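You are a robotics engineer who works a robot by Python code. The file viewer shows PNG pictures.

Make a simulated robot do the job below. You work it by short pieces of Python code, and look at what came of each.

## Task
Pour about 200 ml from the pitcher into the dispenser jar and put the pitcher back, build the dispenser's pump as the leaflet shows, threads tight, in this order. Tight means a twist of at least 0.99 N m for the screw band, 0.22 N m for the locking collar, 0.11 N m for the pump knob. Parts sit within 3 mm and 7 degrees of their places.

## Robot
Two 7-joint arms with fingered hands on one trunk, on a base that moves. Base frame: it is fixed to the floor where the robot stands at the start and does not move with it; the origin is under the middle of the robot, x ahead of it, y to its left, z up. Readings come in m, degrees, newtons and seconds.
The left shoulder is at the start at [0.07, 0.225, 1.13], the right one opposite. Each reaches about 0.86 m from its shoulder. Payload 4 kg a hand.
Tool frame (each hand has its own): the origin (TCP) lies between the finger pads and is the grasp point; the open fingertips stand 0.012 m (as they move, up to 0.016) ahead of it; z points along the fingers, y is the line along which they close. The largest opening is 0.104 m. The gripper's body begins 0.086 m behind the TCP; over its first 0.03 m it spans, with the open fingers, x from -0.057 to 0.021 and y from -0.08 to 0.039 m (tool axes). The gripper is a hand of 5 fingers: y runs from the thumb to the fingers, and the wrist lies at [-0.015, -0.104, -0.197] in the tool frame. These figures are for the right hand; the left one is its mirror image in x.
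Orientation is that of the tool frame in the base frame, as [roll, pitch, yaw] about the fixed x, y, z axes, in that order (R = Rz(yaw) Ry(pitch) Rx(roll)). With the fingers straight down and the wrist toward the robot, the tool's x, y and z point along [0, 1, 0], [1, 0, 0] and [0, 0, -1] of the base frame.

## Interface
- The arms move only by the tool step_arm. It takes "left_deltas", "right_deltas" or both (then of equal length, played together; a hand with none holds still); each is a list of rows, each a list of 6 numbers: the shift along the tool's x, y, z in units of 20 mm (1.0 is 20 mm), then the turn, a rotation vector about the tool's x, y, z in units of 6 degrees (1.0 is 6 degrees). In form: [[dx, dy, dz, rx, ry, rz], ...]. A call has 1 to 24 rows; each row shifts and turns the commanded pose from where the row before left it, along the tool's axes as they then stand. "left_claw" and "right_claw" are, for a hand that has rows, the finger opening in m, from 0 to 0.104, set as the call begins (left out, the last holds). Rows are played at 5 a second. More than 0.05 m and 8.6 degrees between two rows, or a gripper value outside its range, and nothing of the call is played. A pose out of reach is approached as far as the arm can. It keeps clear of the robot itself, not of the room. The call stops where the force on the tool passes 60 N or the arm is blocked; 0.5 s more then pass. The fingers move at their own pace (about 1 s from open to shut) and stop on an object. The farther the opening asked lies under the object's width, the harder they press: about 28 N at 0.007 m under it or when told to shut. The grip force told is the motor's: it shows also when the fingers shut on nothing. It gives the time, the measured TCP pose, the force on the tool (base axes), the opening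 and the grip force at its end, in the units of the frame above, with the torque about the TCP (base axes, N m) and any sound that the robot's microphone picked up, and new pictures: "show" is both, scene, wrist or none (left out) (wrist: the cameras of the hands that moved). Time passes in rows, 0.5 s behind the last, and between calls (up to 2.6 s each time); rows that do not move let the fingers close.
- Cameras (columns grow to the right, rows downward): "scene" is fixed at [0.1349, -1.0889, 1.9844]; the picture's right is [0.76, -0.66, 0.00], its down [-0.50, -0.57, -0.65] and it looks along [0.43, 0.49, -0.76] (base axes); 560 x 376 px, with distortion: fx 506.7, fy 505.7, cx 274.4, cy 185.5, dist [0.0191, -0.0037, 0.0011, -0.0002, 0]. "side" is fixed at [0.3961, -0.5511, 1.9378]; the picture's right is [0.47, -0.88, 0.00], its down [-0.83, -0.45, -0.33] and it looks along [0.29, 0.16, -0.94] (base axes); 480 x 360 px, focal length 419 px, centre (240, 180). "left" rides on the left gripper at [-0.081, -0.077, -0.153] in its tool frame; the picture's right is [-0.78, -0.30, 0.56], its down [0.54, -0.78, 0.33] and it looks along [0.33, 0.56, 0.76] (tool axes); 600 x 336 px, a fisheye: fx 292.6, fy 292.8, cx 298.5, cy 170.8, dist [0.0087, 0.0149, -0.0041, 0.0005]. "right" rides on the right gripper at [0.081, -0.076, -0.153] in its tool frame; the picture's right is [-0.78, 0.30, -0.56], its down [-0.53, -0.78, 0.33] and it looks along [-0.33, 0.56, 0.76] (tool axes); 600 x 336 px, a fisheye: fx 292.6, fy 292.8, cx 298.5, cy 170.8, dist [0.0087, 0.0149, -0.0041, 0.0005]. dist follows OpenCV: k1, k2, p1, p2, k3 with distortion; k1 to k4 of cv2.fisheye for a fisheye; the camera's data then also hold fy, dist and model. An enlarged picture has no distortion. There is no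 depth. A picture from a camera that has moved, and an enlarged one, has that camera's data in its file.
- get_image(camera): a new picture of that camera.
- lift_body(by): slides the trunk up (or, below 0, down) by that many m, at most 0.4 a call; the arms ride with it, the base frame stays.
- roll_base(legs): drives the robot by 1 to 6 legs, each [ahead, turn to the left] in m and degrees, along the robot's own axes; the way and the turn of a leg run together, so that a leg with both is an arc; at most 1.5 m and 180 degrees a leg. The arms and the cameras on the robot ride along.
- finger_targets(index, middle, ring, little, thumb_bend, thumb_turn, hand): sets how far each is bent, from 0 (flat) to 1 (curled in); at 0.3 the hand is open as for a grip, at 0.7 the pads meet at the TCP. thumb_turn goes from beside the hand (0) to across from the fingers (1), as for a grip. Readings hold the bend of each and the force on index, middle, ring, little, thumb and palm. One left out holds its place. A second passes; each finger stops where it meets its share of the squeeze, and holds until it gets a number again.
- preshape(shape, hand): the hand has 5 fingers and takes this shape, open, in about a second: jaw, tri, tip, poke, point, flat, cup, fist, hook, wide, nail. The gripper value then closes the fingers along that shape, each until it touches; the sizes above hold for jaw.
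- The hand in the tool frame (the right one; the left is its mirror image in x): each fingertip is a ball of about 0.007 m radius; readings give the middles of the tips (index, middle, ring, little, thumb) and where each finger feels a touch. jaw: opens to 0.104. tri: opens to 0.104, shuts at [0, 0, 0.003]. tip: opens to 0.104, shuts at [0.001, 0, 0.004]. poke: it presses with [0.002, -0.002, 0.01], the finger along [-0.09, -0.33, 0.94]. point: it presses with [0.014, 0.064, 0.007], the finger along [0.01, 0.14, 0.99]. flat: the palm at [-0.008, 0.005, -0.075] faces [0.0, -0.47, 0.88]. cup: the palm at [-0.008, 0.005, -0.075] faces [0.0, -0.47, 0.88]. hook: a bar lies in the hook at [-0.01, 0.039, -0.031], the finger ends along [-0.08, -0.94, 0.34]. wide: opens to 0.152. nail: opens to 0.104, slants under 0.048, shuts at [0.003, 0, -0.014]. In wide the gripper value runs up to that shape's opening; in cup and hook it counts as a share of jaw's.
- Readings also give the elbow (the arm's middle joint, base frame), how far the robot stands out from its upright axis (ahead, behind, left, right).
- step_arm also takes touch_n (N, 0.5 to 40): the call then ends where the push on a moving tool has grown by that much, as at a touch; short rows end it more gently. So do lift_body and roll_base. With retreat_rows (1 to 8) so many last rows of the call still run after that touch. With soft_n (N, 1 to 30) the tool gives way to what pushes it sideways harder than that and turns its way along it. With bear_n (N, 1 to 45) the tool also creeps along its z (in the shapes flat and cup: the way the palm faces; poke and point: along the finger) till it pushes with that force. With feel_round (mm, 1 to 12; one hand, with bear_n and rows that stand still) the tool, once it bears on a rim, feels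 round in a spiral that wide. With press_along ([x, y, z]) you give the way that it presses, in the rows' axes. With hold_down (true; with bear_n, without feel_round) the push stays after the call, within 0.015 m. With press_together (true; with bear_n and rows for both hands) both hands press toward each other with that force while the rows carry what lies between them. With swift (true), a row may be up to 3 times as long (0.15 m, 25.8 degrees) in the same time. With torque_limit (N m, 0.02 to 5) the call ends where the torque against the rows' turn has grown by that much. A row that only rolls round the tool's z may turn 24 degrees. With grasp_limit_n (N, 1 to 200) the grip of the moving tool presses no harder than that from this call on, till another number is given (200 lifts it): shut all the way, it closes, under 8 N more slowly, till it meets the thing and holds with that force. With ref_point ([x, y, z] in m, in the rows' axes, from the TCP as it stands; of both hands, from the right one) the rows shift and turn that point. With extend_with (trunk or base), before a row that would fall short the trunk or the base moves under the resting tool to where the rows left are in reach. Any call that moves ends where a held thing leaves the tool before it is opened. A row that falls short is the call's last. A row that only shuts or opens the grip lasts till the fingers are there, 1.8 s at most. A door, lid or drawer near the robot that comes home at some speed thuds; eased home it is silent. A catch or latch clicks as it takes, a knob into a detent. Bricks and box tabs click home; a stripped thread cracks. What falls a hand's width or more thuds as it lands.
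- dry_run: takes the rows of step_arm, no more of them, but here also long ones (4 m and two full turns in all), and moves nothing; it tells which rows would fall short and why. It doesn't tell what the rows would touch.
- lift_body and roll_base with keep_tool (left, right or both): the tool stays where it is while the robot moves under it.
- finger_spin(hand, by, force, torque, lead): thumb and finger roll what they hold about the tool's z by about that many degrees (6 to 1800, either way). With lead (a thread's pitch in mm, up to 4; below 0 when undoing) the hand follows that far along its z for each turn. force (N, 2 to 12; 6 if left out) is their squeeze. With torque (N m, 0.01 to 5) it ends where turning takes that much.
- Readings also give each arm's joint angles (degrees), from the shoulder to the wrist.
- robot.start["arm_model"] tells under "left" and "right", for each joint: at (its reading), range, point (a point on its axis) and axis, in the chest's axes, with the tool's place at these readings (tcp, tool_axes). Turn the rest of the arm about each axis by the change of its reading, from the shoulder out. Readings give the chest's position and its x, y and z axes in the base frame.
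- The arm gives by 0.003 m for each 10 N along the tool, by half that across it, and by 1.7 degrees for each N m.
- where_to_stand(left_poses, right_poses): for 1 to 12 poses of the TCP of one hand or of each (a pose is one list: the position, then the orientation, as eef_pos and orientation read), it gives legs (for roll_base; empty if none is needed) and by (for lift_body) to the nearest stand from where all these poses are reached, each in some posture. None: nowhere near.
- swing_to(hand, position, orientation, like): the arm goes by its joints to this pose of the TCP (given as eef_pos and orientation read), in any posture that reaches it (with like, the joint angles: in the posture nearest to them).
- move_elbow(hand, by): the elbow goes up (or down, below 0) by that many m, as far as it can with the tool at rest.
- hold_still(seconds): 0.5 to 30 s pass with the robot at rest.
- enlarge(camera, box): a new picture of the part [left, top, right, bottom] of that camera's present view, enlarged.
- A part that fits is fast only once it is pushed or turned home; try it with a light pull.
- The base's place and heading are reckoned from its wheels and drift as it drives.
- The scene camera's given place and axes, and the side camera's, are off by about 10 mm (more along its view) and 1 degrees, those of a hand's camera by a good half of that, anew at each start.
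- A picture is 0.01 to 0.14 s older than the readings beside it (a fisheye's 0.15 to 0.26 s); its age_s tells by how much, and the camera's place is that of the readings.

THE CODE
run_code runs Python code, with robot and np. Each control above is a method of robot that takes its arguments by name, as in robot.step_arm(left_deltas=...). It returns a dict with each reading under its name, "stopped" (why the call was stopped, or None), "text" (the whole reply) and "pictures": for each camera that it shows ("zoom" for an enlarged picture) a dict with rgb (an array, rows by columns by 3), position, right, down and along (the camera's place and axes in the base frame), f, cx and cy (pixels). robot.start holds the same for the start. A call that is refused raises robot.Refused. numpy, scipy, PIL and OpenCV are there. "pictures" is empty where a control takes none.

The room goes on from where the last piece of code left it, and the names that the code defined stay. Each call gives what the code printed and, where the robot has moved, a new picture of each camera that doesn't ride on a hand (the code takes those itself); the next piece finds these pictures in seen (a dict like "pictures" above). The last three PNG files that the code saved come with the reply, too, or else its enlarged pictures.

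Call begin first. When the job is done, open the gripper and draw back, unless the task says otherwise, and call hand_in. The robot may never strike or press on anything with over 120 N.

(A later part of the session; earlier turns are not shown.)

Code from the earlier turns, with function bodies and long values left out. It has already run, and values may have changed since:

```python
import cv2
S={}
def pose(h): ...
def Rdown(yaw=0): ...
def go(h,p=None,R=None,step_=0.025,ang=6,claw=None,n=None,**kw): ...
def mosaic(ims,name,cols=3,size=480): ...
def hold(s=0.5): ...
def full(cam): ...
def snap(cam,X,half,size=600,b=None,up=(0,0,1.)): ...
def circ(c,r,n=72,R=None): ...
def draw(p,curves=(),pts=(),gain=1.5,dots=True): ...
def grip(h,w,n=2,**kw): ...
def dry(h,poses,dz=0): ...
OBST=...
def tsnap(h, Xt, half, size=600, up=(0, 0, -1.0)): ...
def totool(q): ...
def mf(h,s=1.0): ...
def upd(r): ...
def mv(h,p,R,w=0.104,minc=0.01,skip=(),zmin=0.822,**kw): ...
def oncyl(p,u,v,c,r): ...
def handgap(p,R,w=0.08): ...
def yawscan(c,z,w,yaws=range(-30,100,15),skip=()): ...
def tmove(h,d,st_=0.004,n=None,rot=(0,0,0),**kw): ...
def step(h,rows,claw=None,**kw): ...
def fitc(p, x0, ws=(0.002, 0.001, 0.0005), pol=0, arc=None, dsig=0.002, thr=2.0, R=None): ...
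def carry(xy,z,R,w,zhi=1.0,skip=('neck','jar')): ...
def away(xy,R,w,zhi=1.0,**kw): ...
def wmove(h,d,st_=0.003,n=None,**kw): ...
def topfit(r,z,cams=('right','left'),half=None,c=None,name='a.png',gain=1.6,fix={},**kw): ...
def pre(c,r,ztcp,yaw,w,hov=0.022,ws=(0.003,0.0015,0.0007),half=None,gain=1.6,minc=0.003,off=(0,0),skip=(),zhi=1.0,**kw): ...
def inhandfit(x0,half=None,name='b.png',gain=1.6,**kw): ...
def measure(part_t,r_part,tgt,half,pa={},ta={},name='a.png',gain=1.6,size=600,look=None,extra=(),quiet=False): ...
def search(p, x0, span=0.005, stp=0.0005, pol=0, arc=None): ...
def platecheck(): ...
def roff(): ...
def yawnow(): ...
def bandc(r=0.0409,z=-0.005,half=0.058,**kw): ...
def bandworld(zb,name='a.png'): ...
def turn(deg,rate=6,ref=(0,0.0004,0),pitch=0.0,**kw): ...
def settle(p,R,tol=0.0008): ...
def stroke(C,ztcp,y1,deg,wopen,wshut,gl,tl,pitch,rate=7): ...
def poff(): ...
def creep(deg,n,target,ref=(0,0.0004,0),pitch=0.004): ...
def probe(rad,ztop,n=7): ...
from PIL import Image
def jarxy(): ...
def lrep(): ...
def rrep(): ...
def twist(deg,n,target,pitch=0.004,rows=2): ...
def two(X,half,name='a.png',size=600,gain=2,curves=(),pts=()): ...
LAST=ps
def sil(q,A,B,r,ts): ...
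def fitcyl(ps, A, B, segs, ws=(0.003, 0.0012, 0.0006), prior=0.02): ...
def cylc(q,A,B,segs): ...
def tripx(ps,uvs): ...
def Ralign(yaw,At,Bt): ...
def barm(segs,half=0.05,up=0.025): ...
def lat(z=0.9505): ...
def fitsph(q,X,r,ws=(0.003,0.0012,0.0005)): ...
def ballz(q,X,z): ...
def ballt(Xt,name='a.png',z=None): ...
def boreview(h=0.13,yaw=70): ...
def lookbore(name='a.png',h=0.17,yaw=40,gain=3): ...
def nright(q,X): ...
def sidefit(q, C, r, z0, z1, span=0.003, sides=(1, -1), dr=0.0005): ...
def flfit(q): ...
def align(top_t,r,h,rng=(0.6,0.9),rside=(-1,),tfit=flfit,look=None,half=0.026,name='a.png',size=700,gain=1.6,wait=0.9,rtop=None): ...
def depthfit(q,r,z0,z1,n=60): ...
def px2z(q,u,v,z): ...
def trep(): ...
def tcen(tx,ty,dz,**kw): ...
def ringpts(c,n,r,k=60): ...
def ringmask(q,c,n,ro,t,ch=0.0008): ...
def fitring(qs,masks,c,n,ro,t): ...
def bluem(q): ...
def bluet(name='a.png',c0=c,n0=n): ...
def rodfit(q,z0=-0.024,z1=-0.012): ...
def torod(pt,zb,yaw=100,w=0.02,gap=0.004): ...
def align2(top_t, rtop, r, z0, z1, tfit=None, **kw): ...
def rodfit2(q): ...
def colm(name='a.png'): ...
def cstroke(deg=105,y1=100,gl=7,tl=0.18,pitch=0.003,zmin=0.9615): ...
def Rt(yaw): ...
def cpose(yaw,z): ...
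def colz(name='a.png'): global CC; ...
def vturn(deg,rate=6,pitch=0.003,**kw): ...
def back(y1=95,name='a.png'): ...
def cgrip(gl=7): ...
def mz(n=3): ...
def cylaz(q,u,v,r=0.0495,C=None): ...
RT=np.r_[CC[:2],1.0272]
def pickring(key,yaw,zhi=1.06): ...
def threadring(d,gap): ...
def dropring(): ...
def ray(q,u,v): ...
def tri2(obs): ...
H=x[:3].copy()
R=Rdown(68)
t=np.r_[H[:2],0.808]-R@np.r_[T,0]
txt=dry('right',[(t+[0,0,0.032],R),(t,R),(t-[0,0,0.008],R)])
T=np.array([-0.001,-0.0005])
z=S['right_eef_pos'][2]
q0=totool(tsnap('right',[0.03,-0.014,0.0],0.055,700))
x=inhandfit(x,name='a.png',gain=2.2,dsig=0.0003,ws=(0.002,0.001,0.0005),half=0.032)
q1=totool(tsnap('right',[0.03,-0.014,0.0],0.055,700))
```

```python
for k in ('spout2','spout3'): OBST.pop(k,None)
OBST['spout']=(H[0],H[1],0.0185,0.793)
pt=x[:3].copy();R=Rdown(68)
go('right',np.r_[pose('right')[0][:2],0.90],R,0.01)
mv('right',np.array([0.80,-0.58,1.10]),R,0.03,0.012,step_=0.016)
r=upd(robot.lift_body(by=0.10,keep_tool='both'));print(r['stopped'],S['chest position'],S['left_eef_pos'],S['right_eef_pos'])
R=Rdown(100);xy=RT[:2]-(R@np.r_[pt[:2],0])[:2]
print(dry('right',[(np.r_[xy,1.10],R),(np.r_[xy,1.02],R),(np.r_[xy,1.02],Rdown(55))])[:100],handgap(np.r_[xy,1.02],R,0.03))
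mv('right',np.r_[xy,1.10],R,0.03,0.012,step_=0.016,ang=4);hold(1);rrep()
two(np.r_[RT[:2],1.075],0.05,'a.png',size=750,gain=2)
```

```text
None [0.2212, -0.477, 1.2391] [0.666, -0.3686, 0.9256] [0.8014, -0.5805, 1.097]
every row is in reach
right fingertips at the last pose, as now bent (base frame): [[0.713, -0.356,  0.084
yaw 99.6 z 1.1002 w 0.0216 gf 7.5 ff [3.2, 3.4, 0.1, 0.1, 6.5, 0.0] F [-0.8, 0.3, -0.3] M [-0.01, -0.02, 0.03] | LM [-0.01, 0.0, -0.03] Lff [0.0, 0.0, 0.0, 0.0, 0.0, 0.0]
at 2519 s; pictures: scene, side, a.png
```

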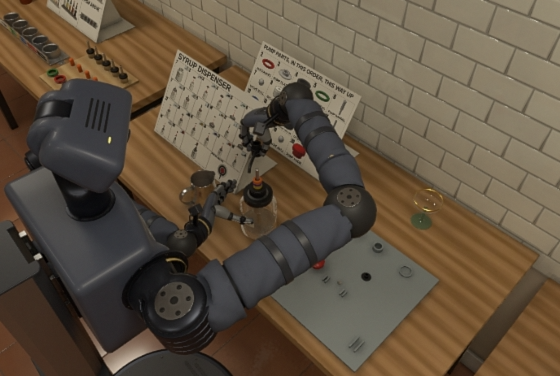

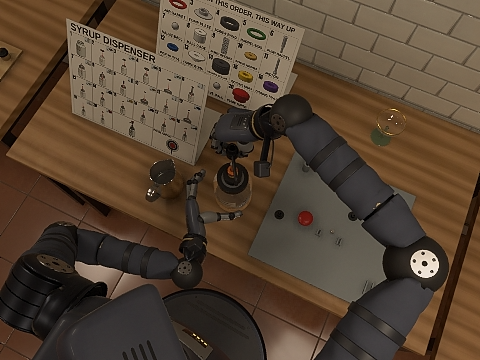

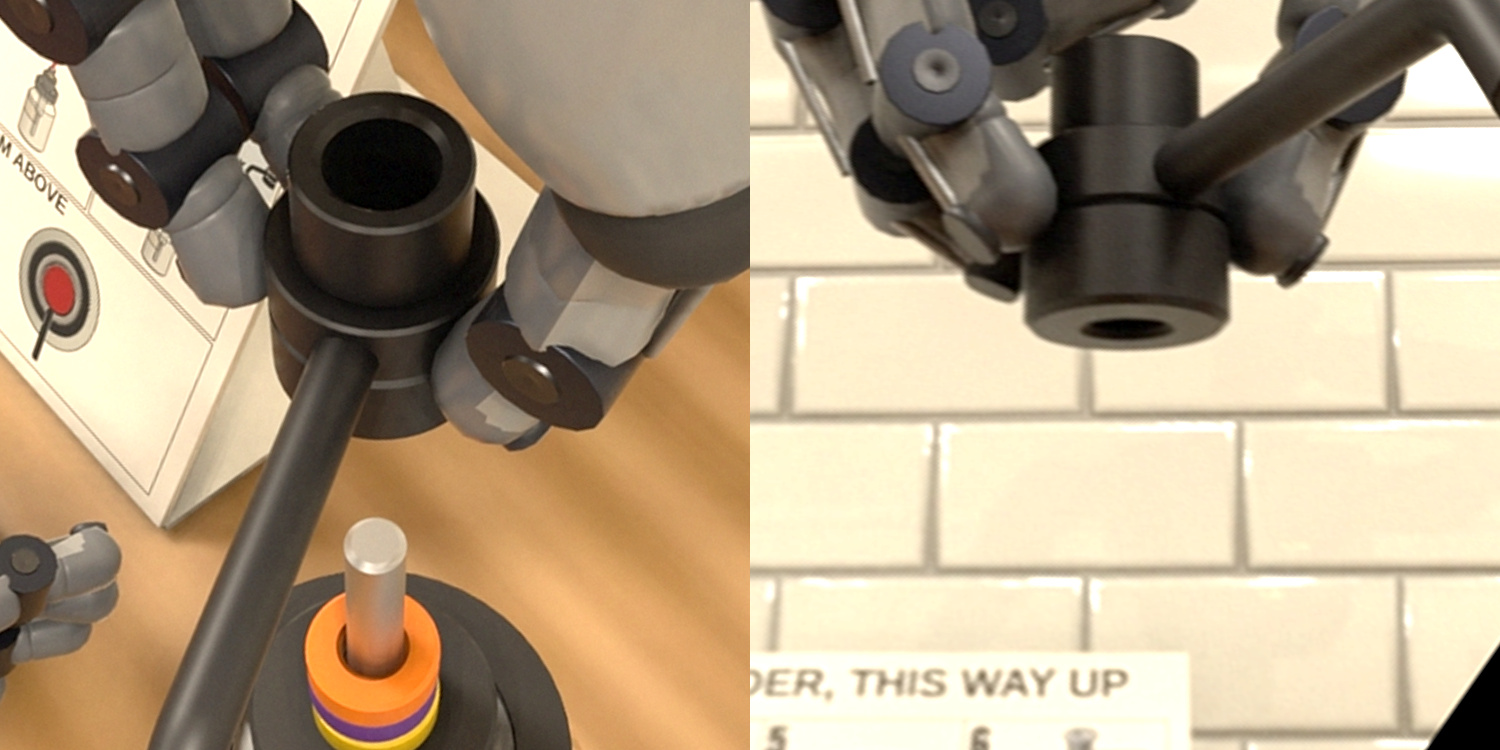

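```python
x=inhandfit(x,name=None,dsig=0.0002,ws=(0.002,0.001,0.0005),half=0.032);pt=x[:3].copy()
xy=RT[:2]-(R@np.r_[pt[:2],0])[:2]
go('right',np.r_[xy,1.052],R,0.005,touch_n=2)
d=align(pt,0.0137,0.0355,rng=(0.78,0.92),rtop=0.0105,tfit=rodfit,half=0.04,look=np.r_[RT[:2],1.035],gain=1.6,size=750)
```

```text
in hand [-0.0011  0.0005 -0.0173  0.0105] 0.03 105
   right-only offset mm [0.5 1.1] dz 41.8
right side off -0.28 (0.03, 74) 0.0048 [ 0.7108 -0.3747  1.0272]
left side off 1.00 0.013900000000000001 0.0049 [ 0.7106 -0.3739  1.0272]
offset mm [-1.22 -1.13] tcp [ 0.7103 -0.3743  1.0516]
at 2523 s; pictures: scene, side, a.png
```

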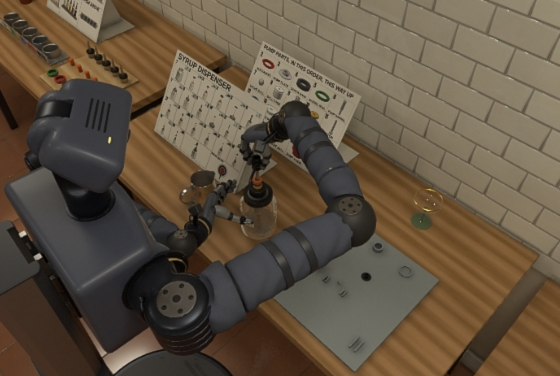

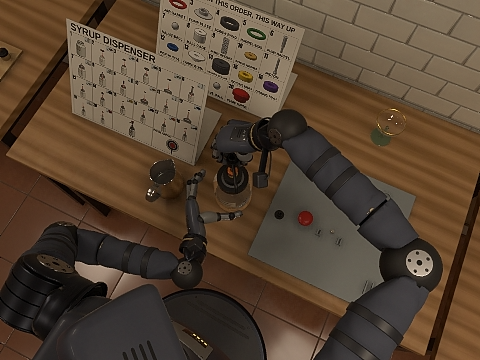

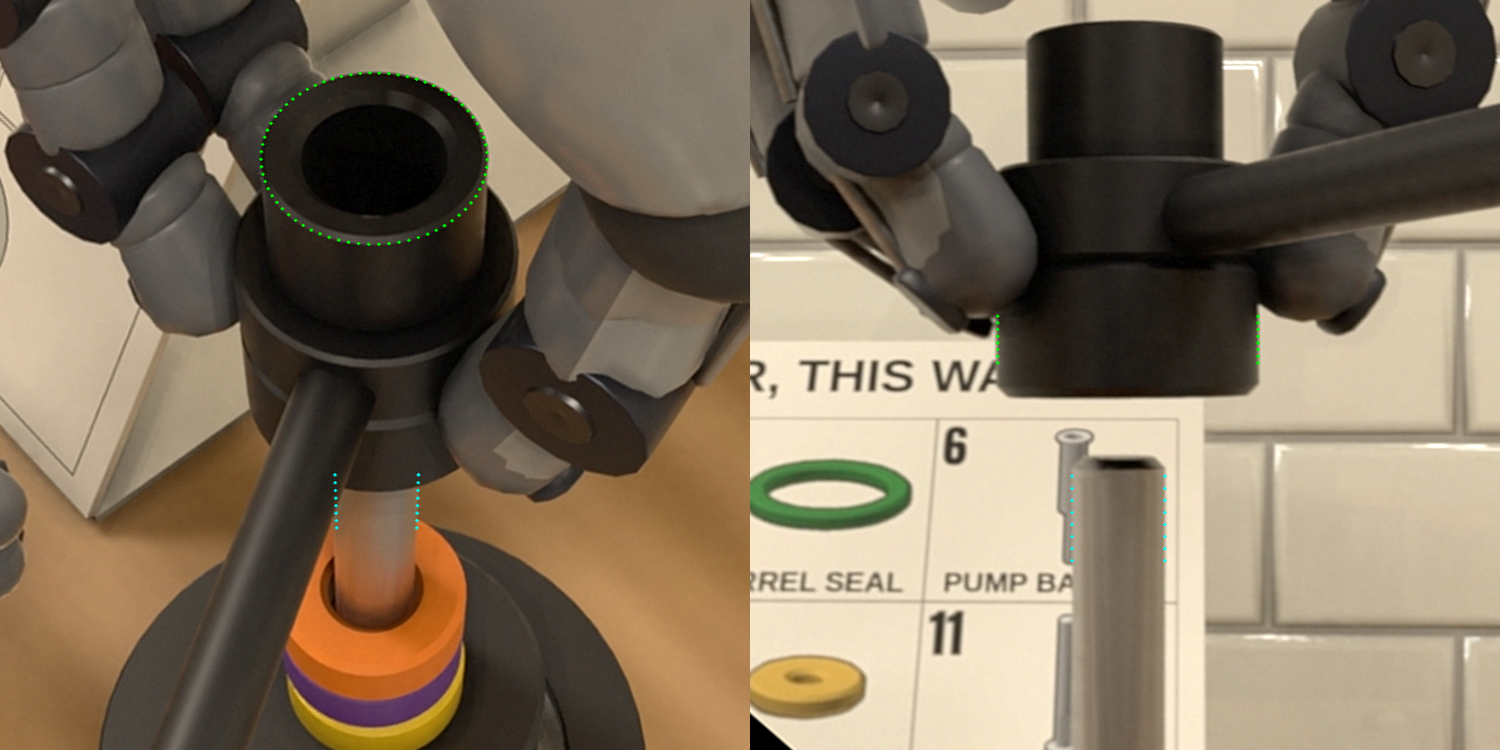

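```python
p,R=pose('right');A=np.array([0.7107+d[0],-0.3743+d[1],1.0336]);pb=R.T@(A-p);print('bottom in tool',pb)
pt=np.r_[pb[:2],pb[2]-0.0378]
R=Rdown(58.6);t=np.array([0.7107,-0.3743,1.0322])-R@pb
go('right',t,R,0.005,ang=3,touch_n=2);print(S['stopped']);hold(0.6)
p,R_=pose('right');print('err',(p-t)*1e3,yawnow())
def headlook(name='a.png'):
    hold(0.9);b=full('right');p,R=b['tool'];A=p+R@pt;look=np.r_[RT[:2],1.035]
    qr=snap('right',look,0.04,750,b);ql=snap('left',look,0.04,750)
    x,e,k=fitc(qr,np.r_[A,0.0104],ws=(0.0015,0.0007,0.0004),dsig=0.0001);print('right top',x[:3],e,k,'kin',A)
    B=p+R@pb;c,rr,cv1=sidefit(ql,B,0.0139,B[2]+0.002,B[2]+0.007);C,r2,cv2_=sidefit(ql,RT,0.0049,1.0,1.012,dr=0.0002);print('left head',c,rr,'rod',C,'off mm',((c-C)*1e3).round(2))
    mosaic([draw(qr,[circ(x[:3],x[3])],gain=1.6),draw(ql,[cv1,cv2_],gain=1.6)],name,2,750);globals()['LAST']=[qr,ql]
headlook()
qs=snap('side',np.r_[RT[0]-0.02,RT[1],1.03],0.06,700);qc=snap('scene',np.r_[RT[0]-0.02,RT[1],1.03],0.06,700);mosaic([draw(qs,[],gain=2),draw(qc,[],gain=2)],'b.png',2,700)
```

```text
bottom in tool [ 0.0014 -0.0012  0.0183]
None
err [-1.8471  0.2467  1.0052] 58.99999999999999
right top [ 0.7101 -0.3748  1.0707] 0.05 104 kin [ 0.7093 -0.3744  1.0702]
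left head [ 0.7095 -0.3747] 0.0144 rod [ 0.7106 -0.3739] off mm [-1.1  -0.84]
at 2528 s; pictures: scene, side, a.png, b.png
```

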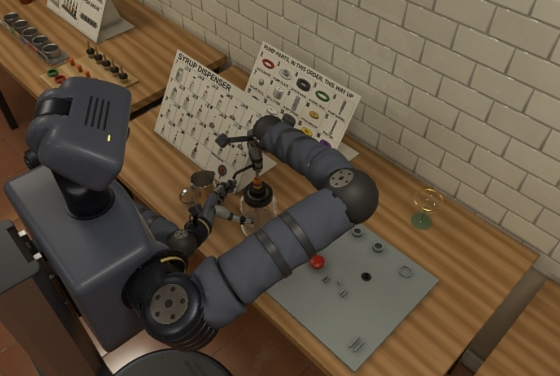

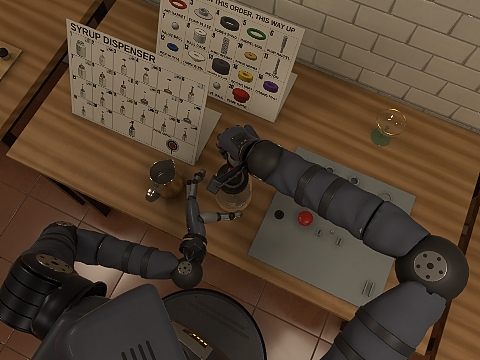

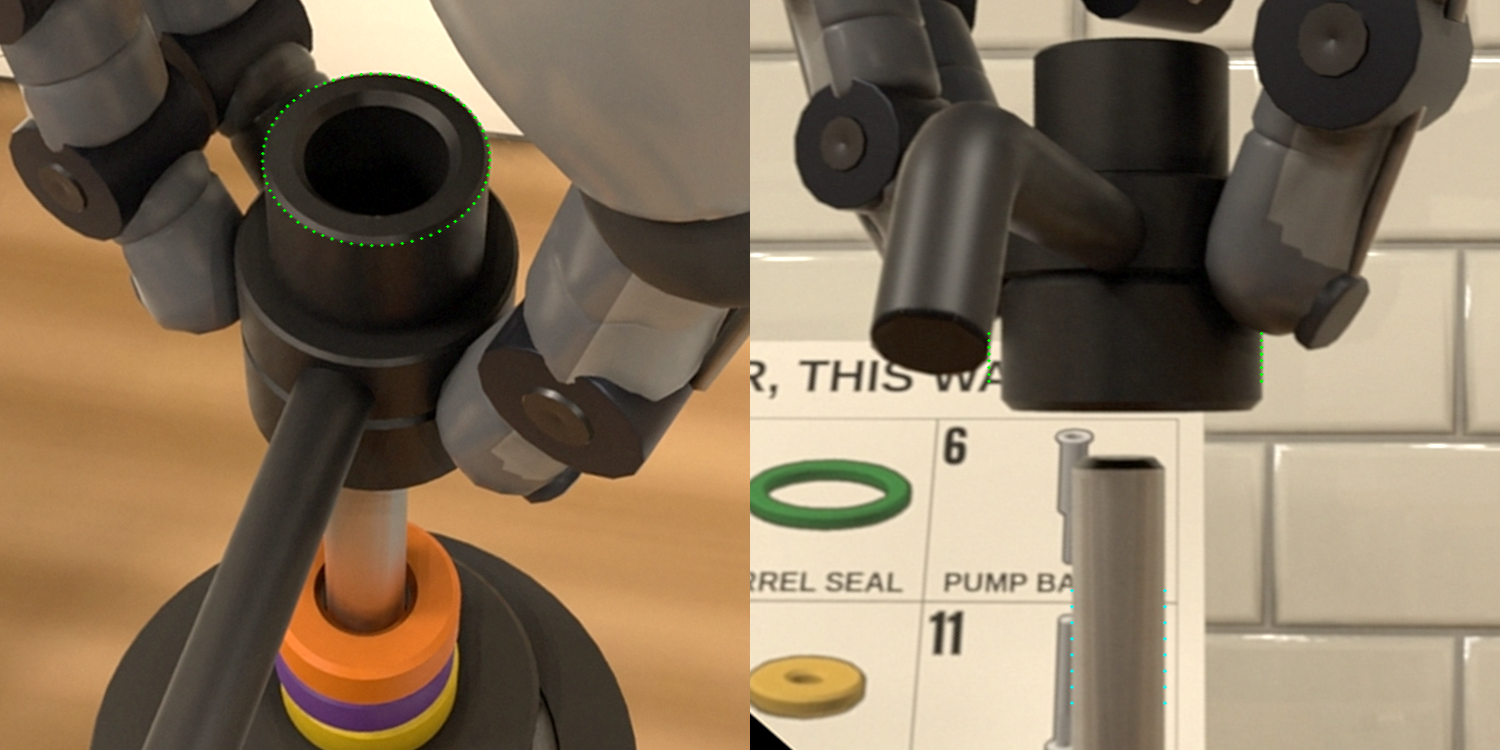

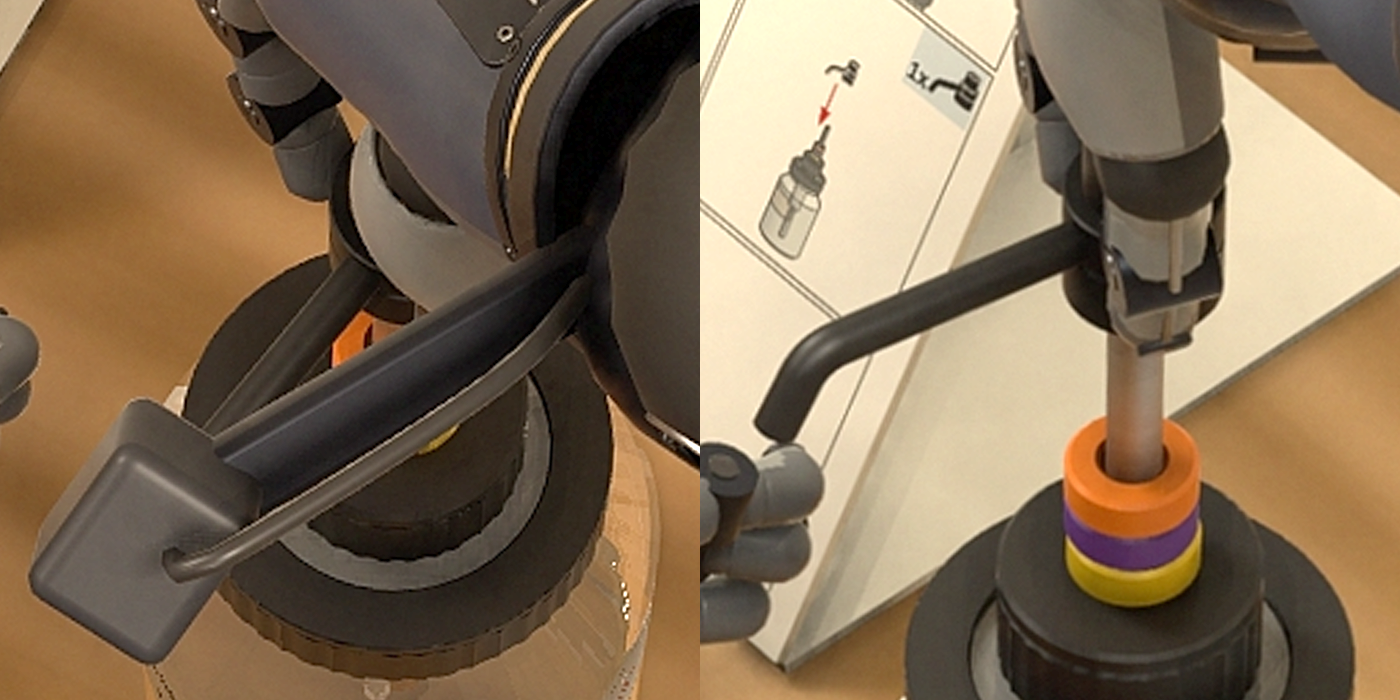

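```python
wmove('right',[0.0003,0.0012,-0.002],0.002);hold(0.9)
def headlook(name='a.png'):
    p,R=pose('right');look=np.r_[RT[:2],1.03];B=p+R@pb
    ql=snap('left',look,0.03,750);qc=snap('scene',look,0.03,750);rows=[];ims=[]
    for q,sd,zz,zr in ((ql,(1,),(0.0015,0.005),(1.0,1.012)),(qc,(-1,),(0.001,0.007),(0.997,1.008))):
        C,r2,cv2_=sidefit(q,RT,0.0049,*zr,dr=0.0002);c,rr,cv1=sidefit(q,np.r_[C,0],0.0139,B[2]+zz[0],B[2]+zz[1],sides=sd);n=nright(q,RT)[:2];rows.append((n,(c-C)@n));print(q['cam'],round(rows[-1][1]*1e3,2),r2);ims.append(draw(q,[cv1,cv2_],gain=1.8))
    d=np.linalg.solve([k[0] for k in rows],[k[1] for k in rows]);print('off',d*1e3,'kin',B);mosaic(ims,name,2,750);globals()['LAST']=[ql,qc];return d
d=headlook()
```

```text
left 0.95 0.005
scene 1.6 0.0049499999999999995
off [ 1.3953 -0.8161] kin [ 0.7103 -0.3748  1.0308]
at 2529 s; pictures: scene, side, a.png
```

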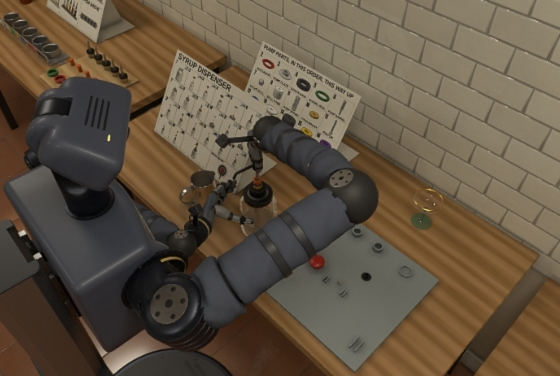

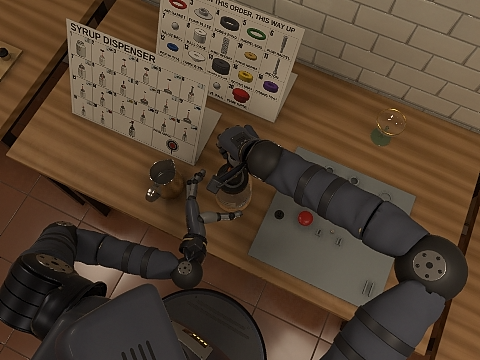

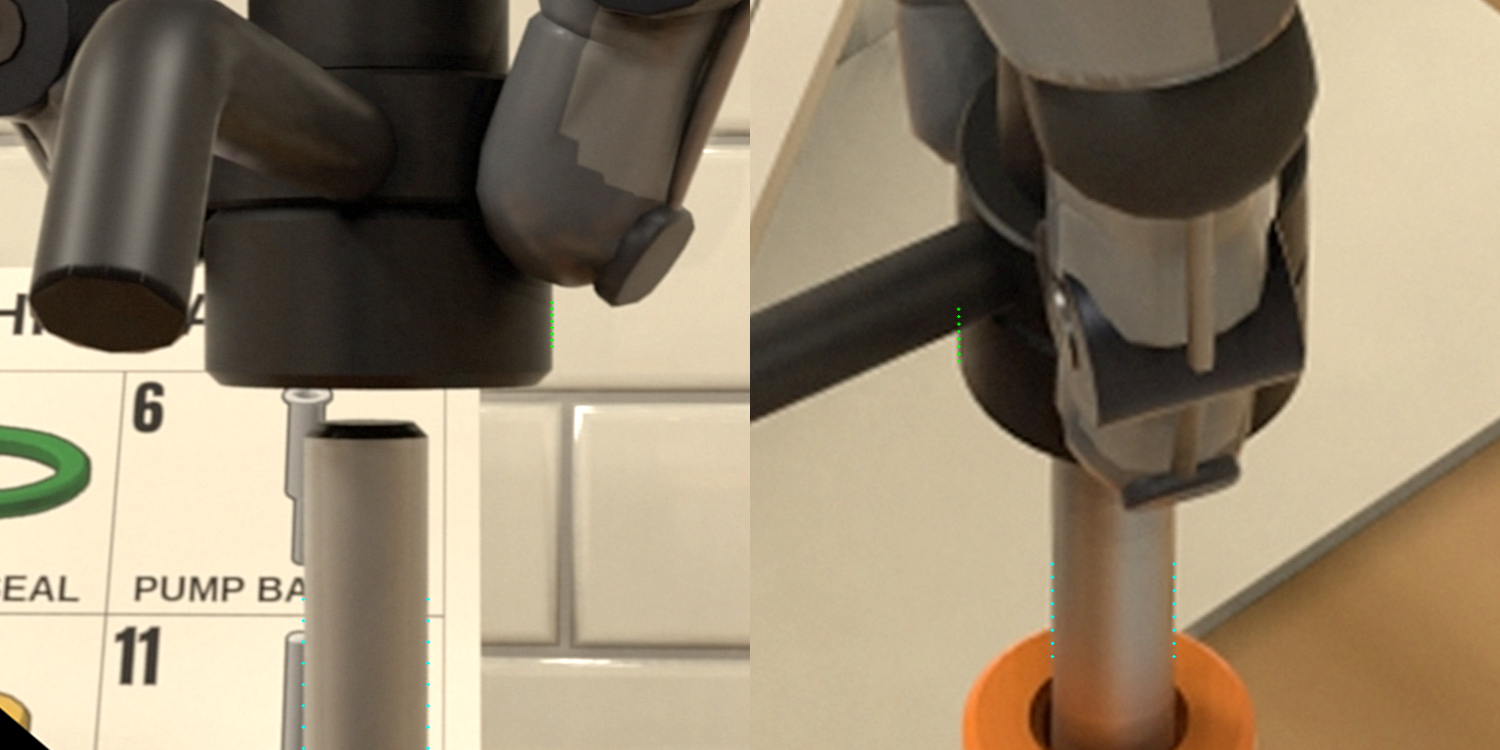

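```python
wmove('right',[-0.0010,0.0008,-0.001],0.002);hold(0.9);d=headlook()
```

```text
left -0.45 0.005
scene -0.2 0.0049499999999999995
off [0.113  0.4635] kin [ 0.7079 -0.373   1.0295]
at 2531 s; pictures: scene, side, a.png
```

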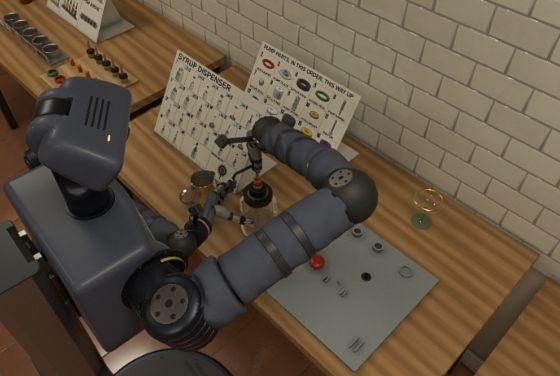

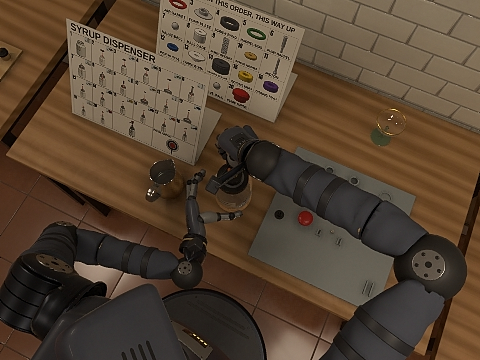

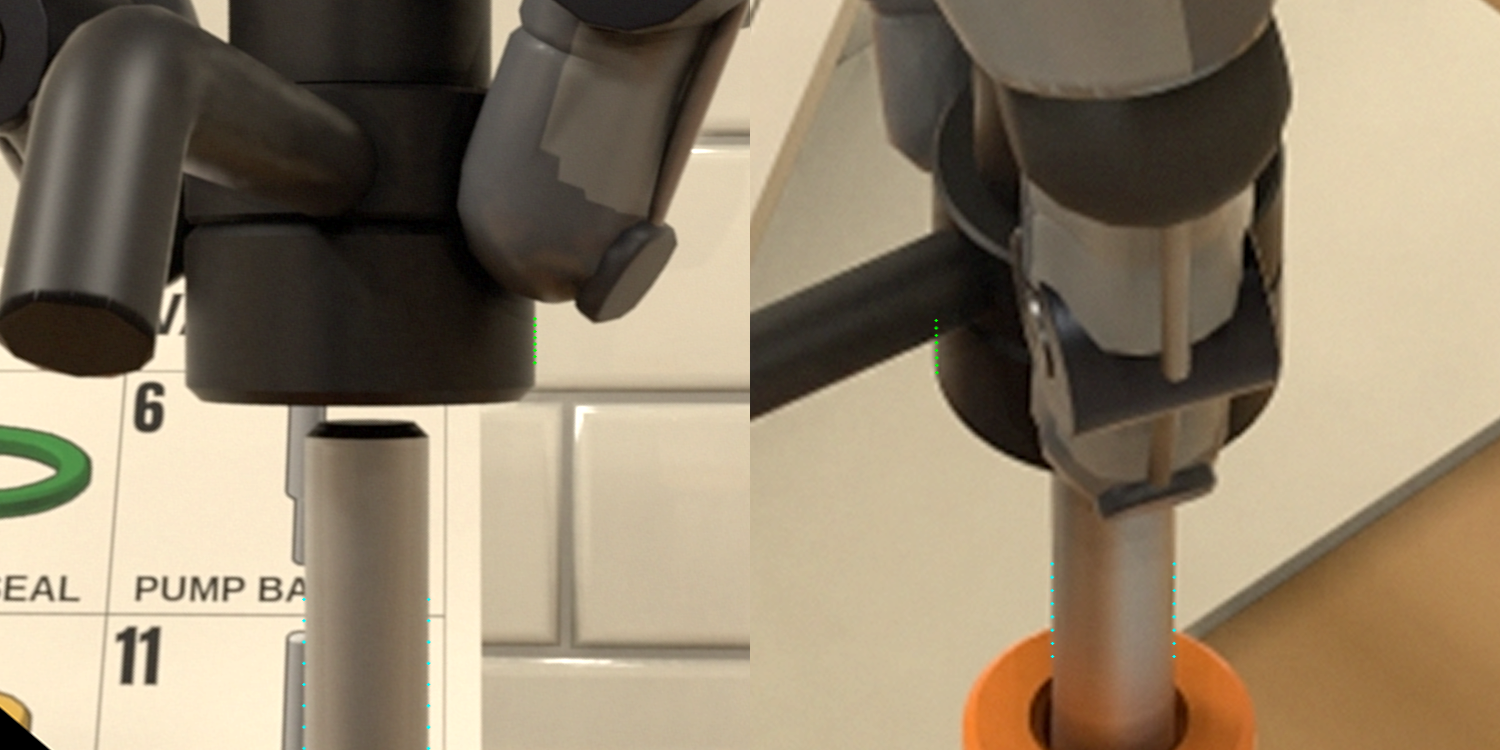

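```python
print('spout az',cylaz(LAST[0],77,335,0.074,np.array([0.7107,-0.3735])))
def mfb(h,t=0.8):
    hold(t);return np.array(S[h+'_mean force'],float)
f0=np.array(mf('right',1.0));print(f0)
p0,R0=pose('right')
for i in range(6):
    r=wmove('right',[0,0,-0.002],0.001,touch_n=2);f=np.array(mf('right',0.7))-f0;print(i,r['stopped'],((pose('right')[0]-p0)*1e3).round(1),f.round(2),S['right_finger forces'],[l for l in r['text'].split('\n') if 'hear' in l.lower()])
    if np.linalg.norm(f)>1.5: break
d=headlook()
```

```text
spout az (175.2, 1.0342)
[ 0.    0.03 -0.01]
0 None [ 0.9 -0.9 -2.8] [ 0.03 -0.15  0.11] [3.1, 3.4, 0.0, 0.0, 6.4, 0.0] []
1 None [ 1.1  0.2 -3.3] [ 0.05  0.1  -0.23] [3.2, 3.5, 0.0, 0.1, 6.5, 0.0] []
2 None [ 0.4 -0.4 -5.5] [0.03 0.12 1.78] [3.4, 4.3, 0.0, 0.0, 6.7, 0.0] []
left -0.05 0.0049499999999999995
scene -0.05 0.0049499999999999995
off [-0.026   0.0477] kin [ 0.7084 -0.3734  1.024 ]
at 2536 s; pictures: scene, side, a.png
```

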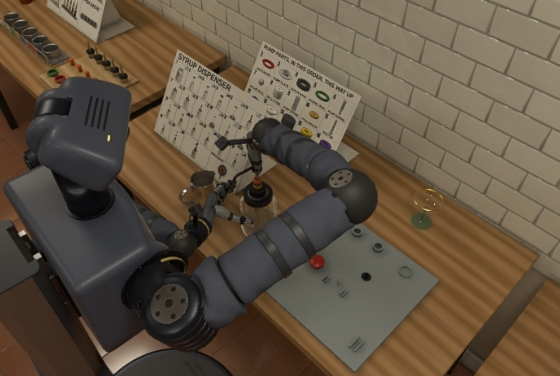

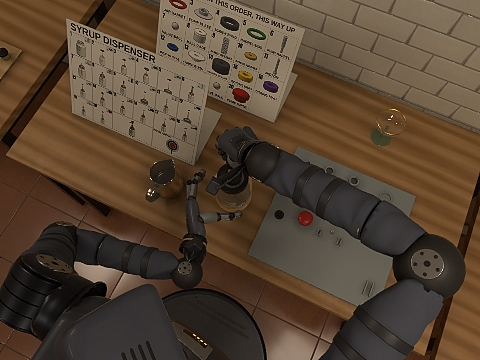

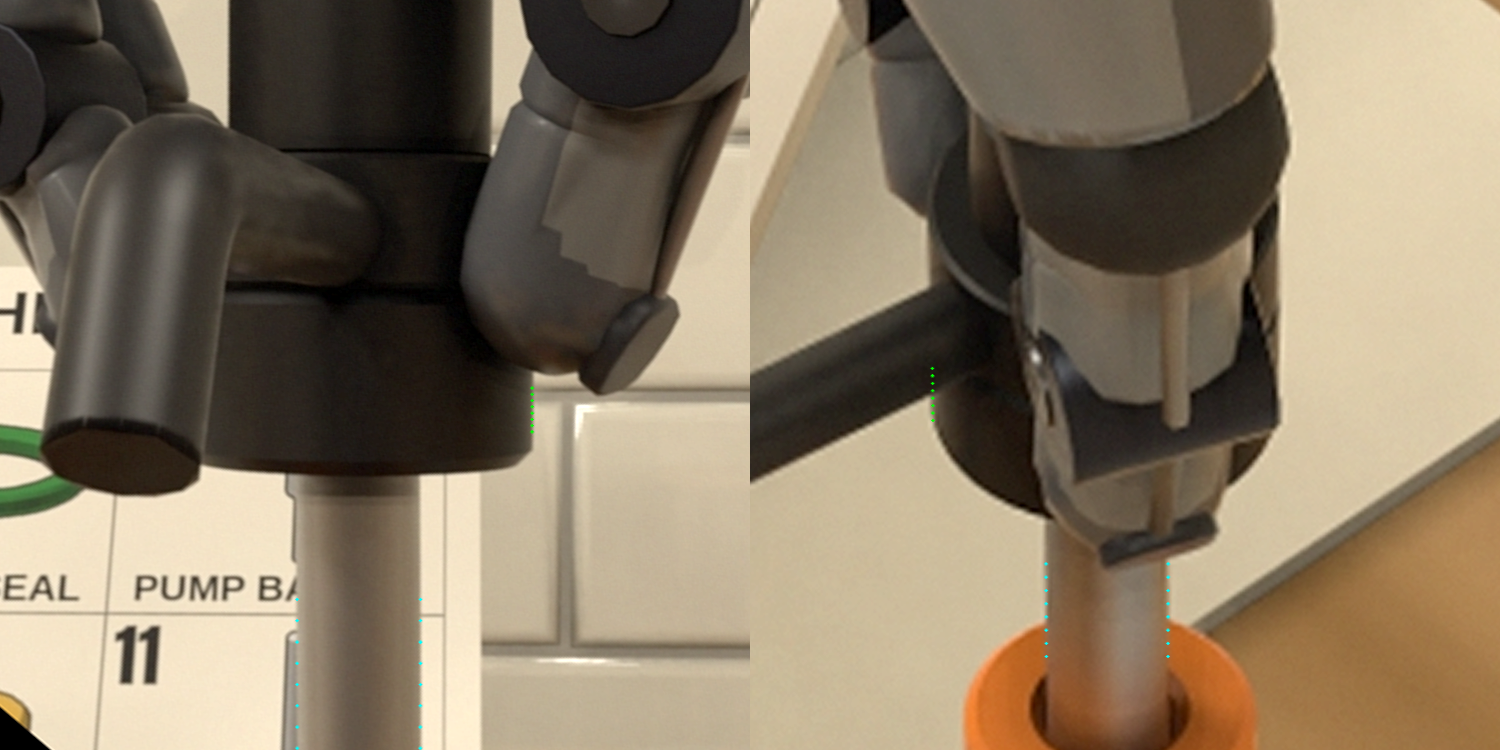

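```python
print(yawnow(),cylaz(LAST[0],122,456,0.074,np.array([0.7107,-0.3735])))
grip('right',0.0,3,grasp_limit_n=11)
pS,RS=pose('right');LOG=[]
for i in range(8):
    p,R=pose('right');r=go('right',np.r_[pS[:2],p[2]-0.002],RS,0.001,touch_n=4);h=[l for l in r['text'].split('\n') if 'hear' in l.lower()];f=np.array(mf('right',0.7))-f0;LOG.append((pose('right')[0][2],f[2]));print(i,r['stopped'],((pose('right')[0]-p0)*1e3).round(1),f.round(2),S['right_finger forces'],h)
    if f[2]>9 or np.linalg.norm(f[:2])>2 or h: break
two(np.r_[RT[:2],1.015],0.05,'a.png',size=750,gain=1.8)
```

```text
58.99999999999999 (176.9, 1.0284)
0 None [ 1.3 -0.3 -6.3] [ 0.03 -0.26  3.08] [5.6, 6.8, 0.0, 0.0, 10.8, 0.0] []
1 None [ 0.  -0.2 -8.2] [ 0.36 -0.42  3.18] [4.1, 6.1, 0.1, 0.1, 10.3, 0.0] []
2 None [-1.2 -0.7 -9.7] [ 0.03 -0.54  4.1 ] [5.2, 6.5, 0.0, 0.0, 10.6, 0.1] []
3 None [  0.5  -1.1 -11.5] [-0.48 -0.51  5.67] [5.5, 6.3, 0.0, 0.1, 11.0, 0.1] []
4 None [ -0.7   0.7 -12.3] [-0.07 -0.41  8.49] [5.5, 6.6, 0.0, 0.1, 11.7, 0.1] []
5 None [  0.8  -0.4 -12. ] [-0.35 -0.5  10.24] [5.5, 7.1, 0.0, 0.0, 12.5, 0.0] []
at 2547 s; pictures: scene, side, a.png
```

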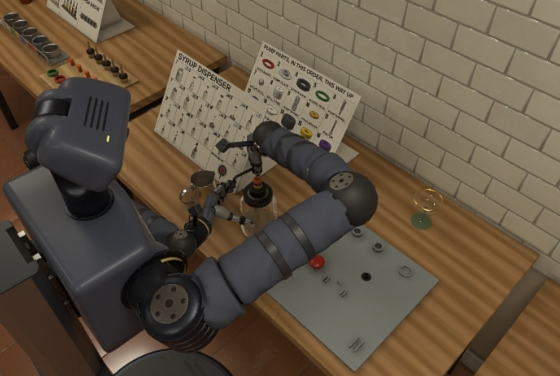

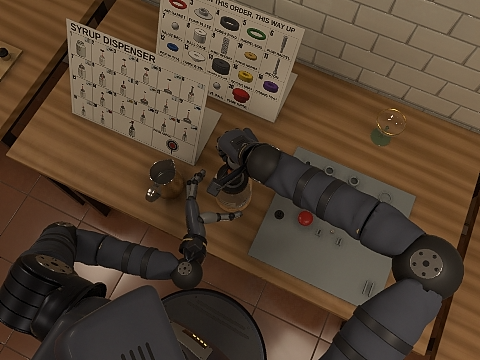

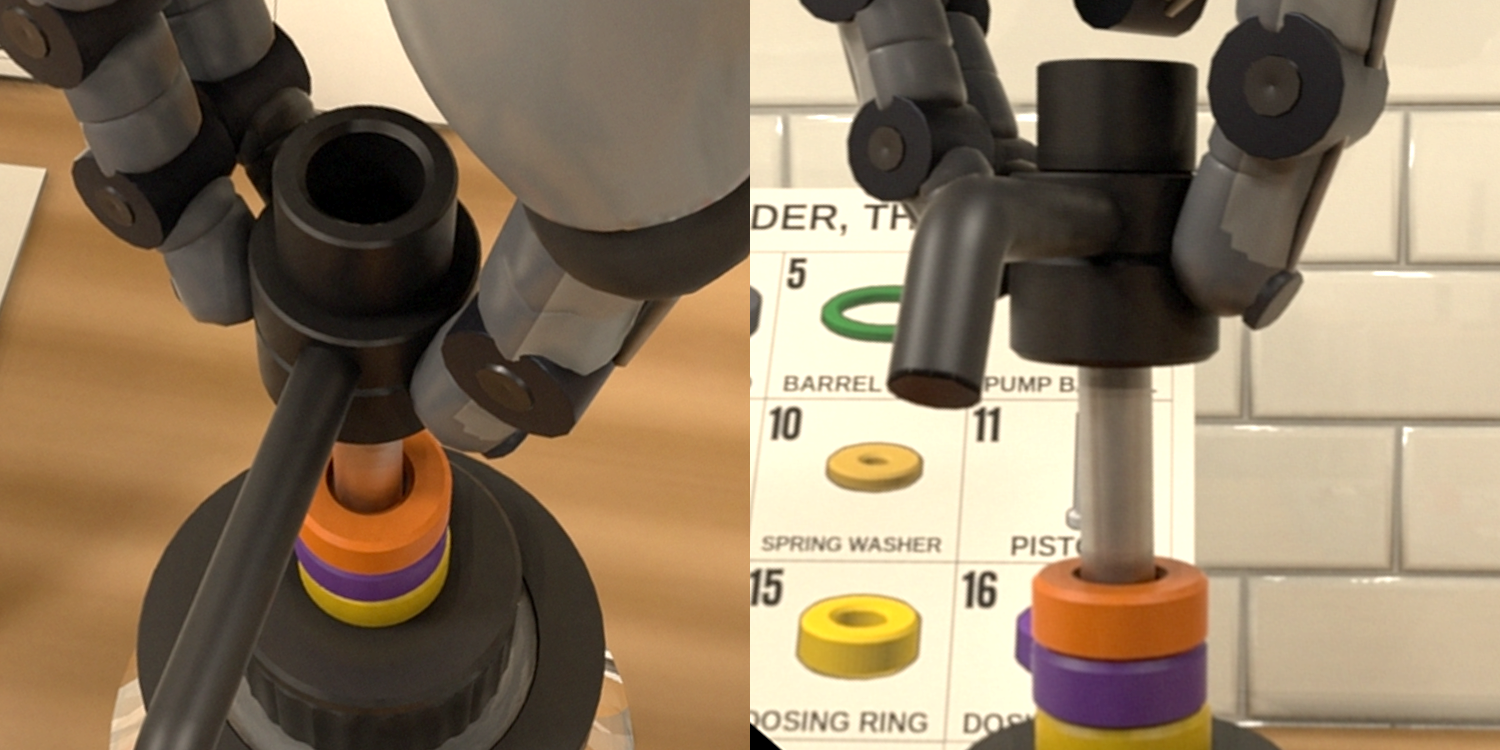

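```python
def headz(name=None,half=0.04):
    ql=snap('left',np.r_[RT[:2],1.02],half,800)
    if name: Image.fromarray(draw(ql,[],gain=1.6)).save(name)
    return ql
qA=headz()
for i in range(8):
    p,R=pose('right');r=go('right',np.r_[pS[:2],p[2]+0.001],RS,0.001);h=[l for l in r['text'].split('\n') if 'hear' in l.lower()];f=np.array(mf('right',0.7))-f0;print(i,r['stopped'],((pose('right')[0]-p0)*1e3).round(1),f.round(2),S['right_finger forces'],h)
    if f[2]<0.2: break
qB=headz();mosaic([draw(qA,[],gain=1.6),draw(qB,[],gain=1.6)],'a.png',2,800)
```

```text
0 None [  0.6  -0.7 -11.9] [-0.12 -0.76  8.92] [5.4, 7.1, 0.0, 0.0, 12.2, 0.0] []
1 None [ -0.4   0.  -12.7] [-0.41 -0.36  8.12] [5.5, 6.7, 0.0, 0.1, 11.9, 0.0] []
2 None [ -0.4  -0.6 -12.3] [-0.2  -0.36  6.34] [5.7, 6.6, 0.0, 0.0, 11.2, 0.0] []
3 None [  1.7  -1.4 -13.3] [-0.32 -0.09  4.78] [5.6, 6.4, 0.1, 0.0, 10.7, 0.1] []
4 None [ -1.4  -0.9 -12.4] [-0.37 -0.21  4.33] [5.7, 6.8, 0.0, 0.0, 11.4, 0.0] []
5 None [  1.9  -0.5 -12.6] [-0.37 -0.37  3.71] [5.9, 6.5, 0.1, 0.0, 11.2, 0.0] []
6 None [  1.4  -0.1 -12.7] [-0.12 -0.11  1.5 ] [5.4, 6.5, 0.1, 0.0, 10.4, 0.0] []
7 None [ -1.1   0.9 -10.8] [ 0.07 -0.07 -0.51] [5.3, 6.5, 0.1, 0.0, 10.0, 0.1] []
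at 2558 s; pictures: scene, side, a.png
```

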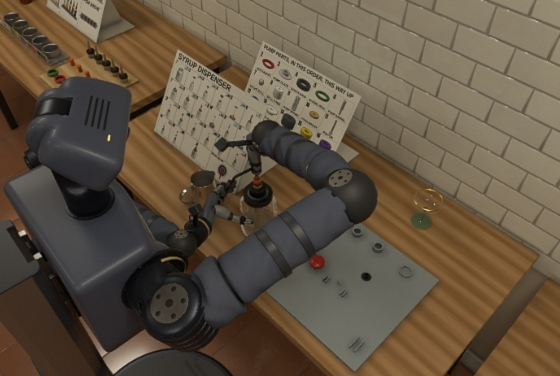

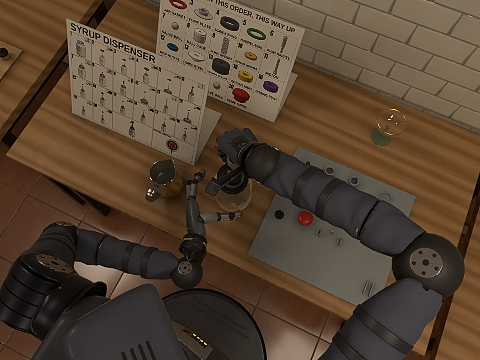

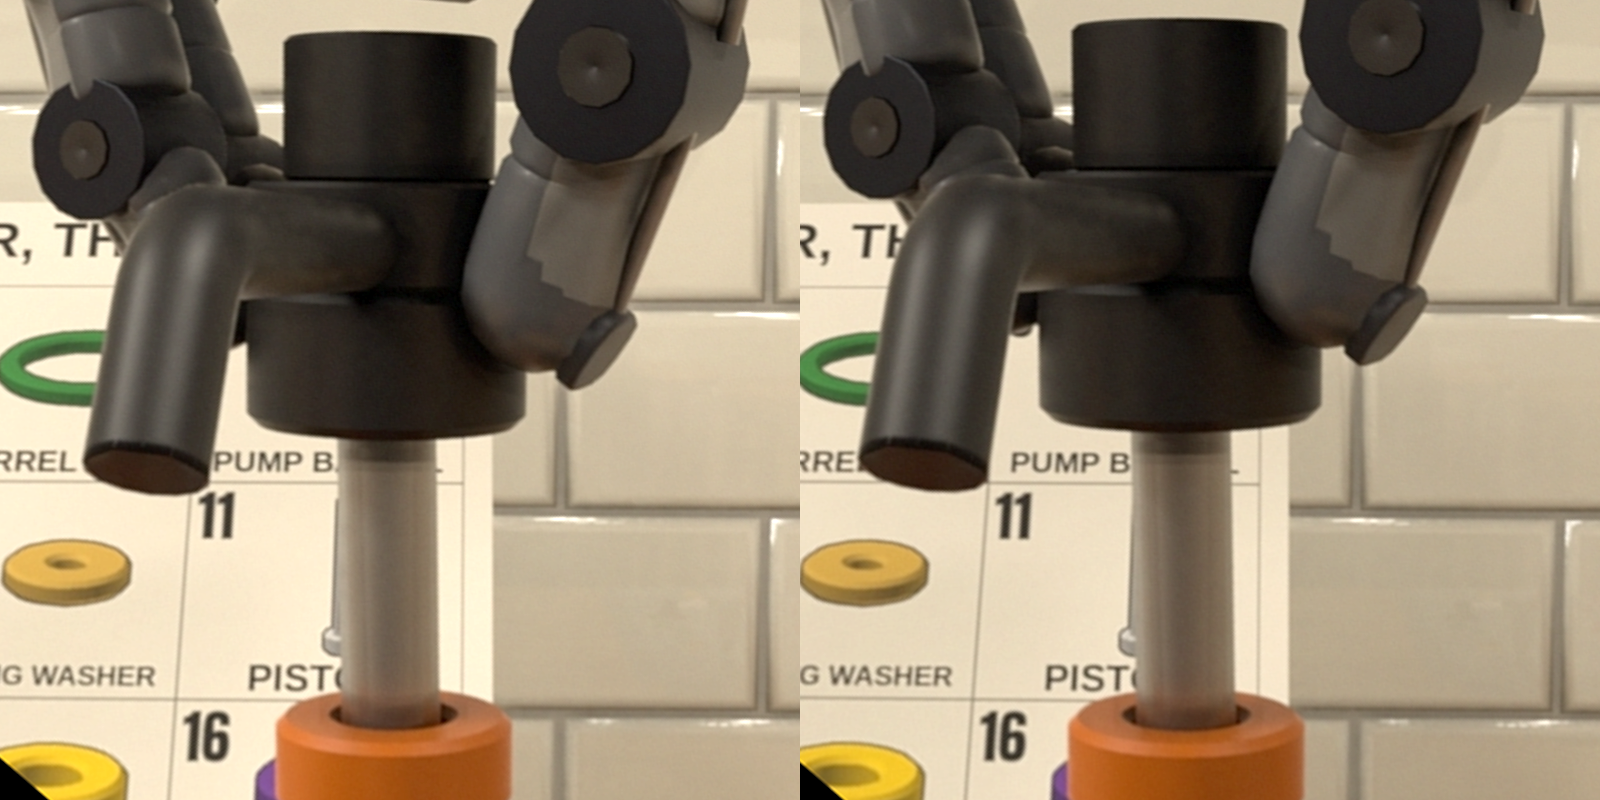

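```python
def gapmm(q):
    # bottom edge of the head (front) and ring top along the picture's centre columns
    im=cv2.GaussianBlur(q['rgb'].astype(np.float32),(0,0),1.0).mean(2);c=im[:,300:330].mean(1);g=np.gradient(c);j=250+g[250:600].argmax();t=im[:150,360:420].mean(1);k=np.gradient(t).argmin();return j,k
print(gapmm(qA),gapmm(qB))
for i in range(4):
    p,R=pose('right');r=go('right',np.r_[pS[:2],p[2]+0.001],RS,0.001);h=[l for l in r['text'].split('\n') if 'hear' in l.lower()];f=np.array(mf('right',0.8))-f0;qC=headz();print(i,r['stopped'],((pose('right')[0]-p0)*1e3).round(1),f.round(2),gapmm(qC),h)
    if f[2]<-2.2: break
mosaic([draw(qB,[],gain=1.6),draw(qC,[],gain=1.6)],'a.png',2,800)
```

```text
(np.int64(436), np.int64(31)) (np.int64(430), np.int64(18))
0 None [ 0.2 -0.4 -9.8] [-0.36 -0.07 -1.05] (np.int64(422), np.int64(15)) []
1 None [ 0.2 -0.6 -9.6] [-0.22 -0.02 -2.24] (np.int64(419), np.int64(13)) []
at 2561 s; pictures: scene, side, a.png
```

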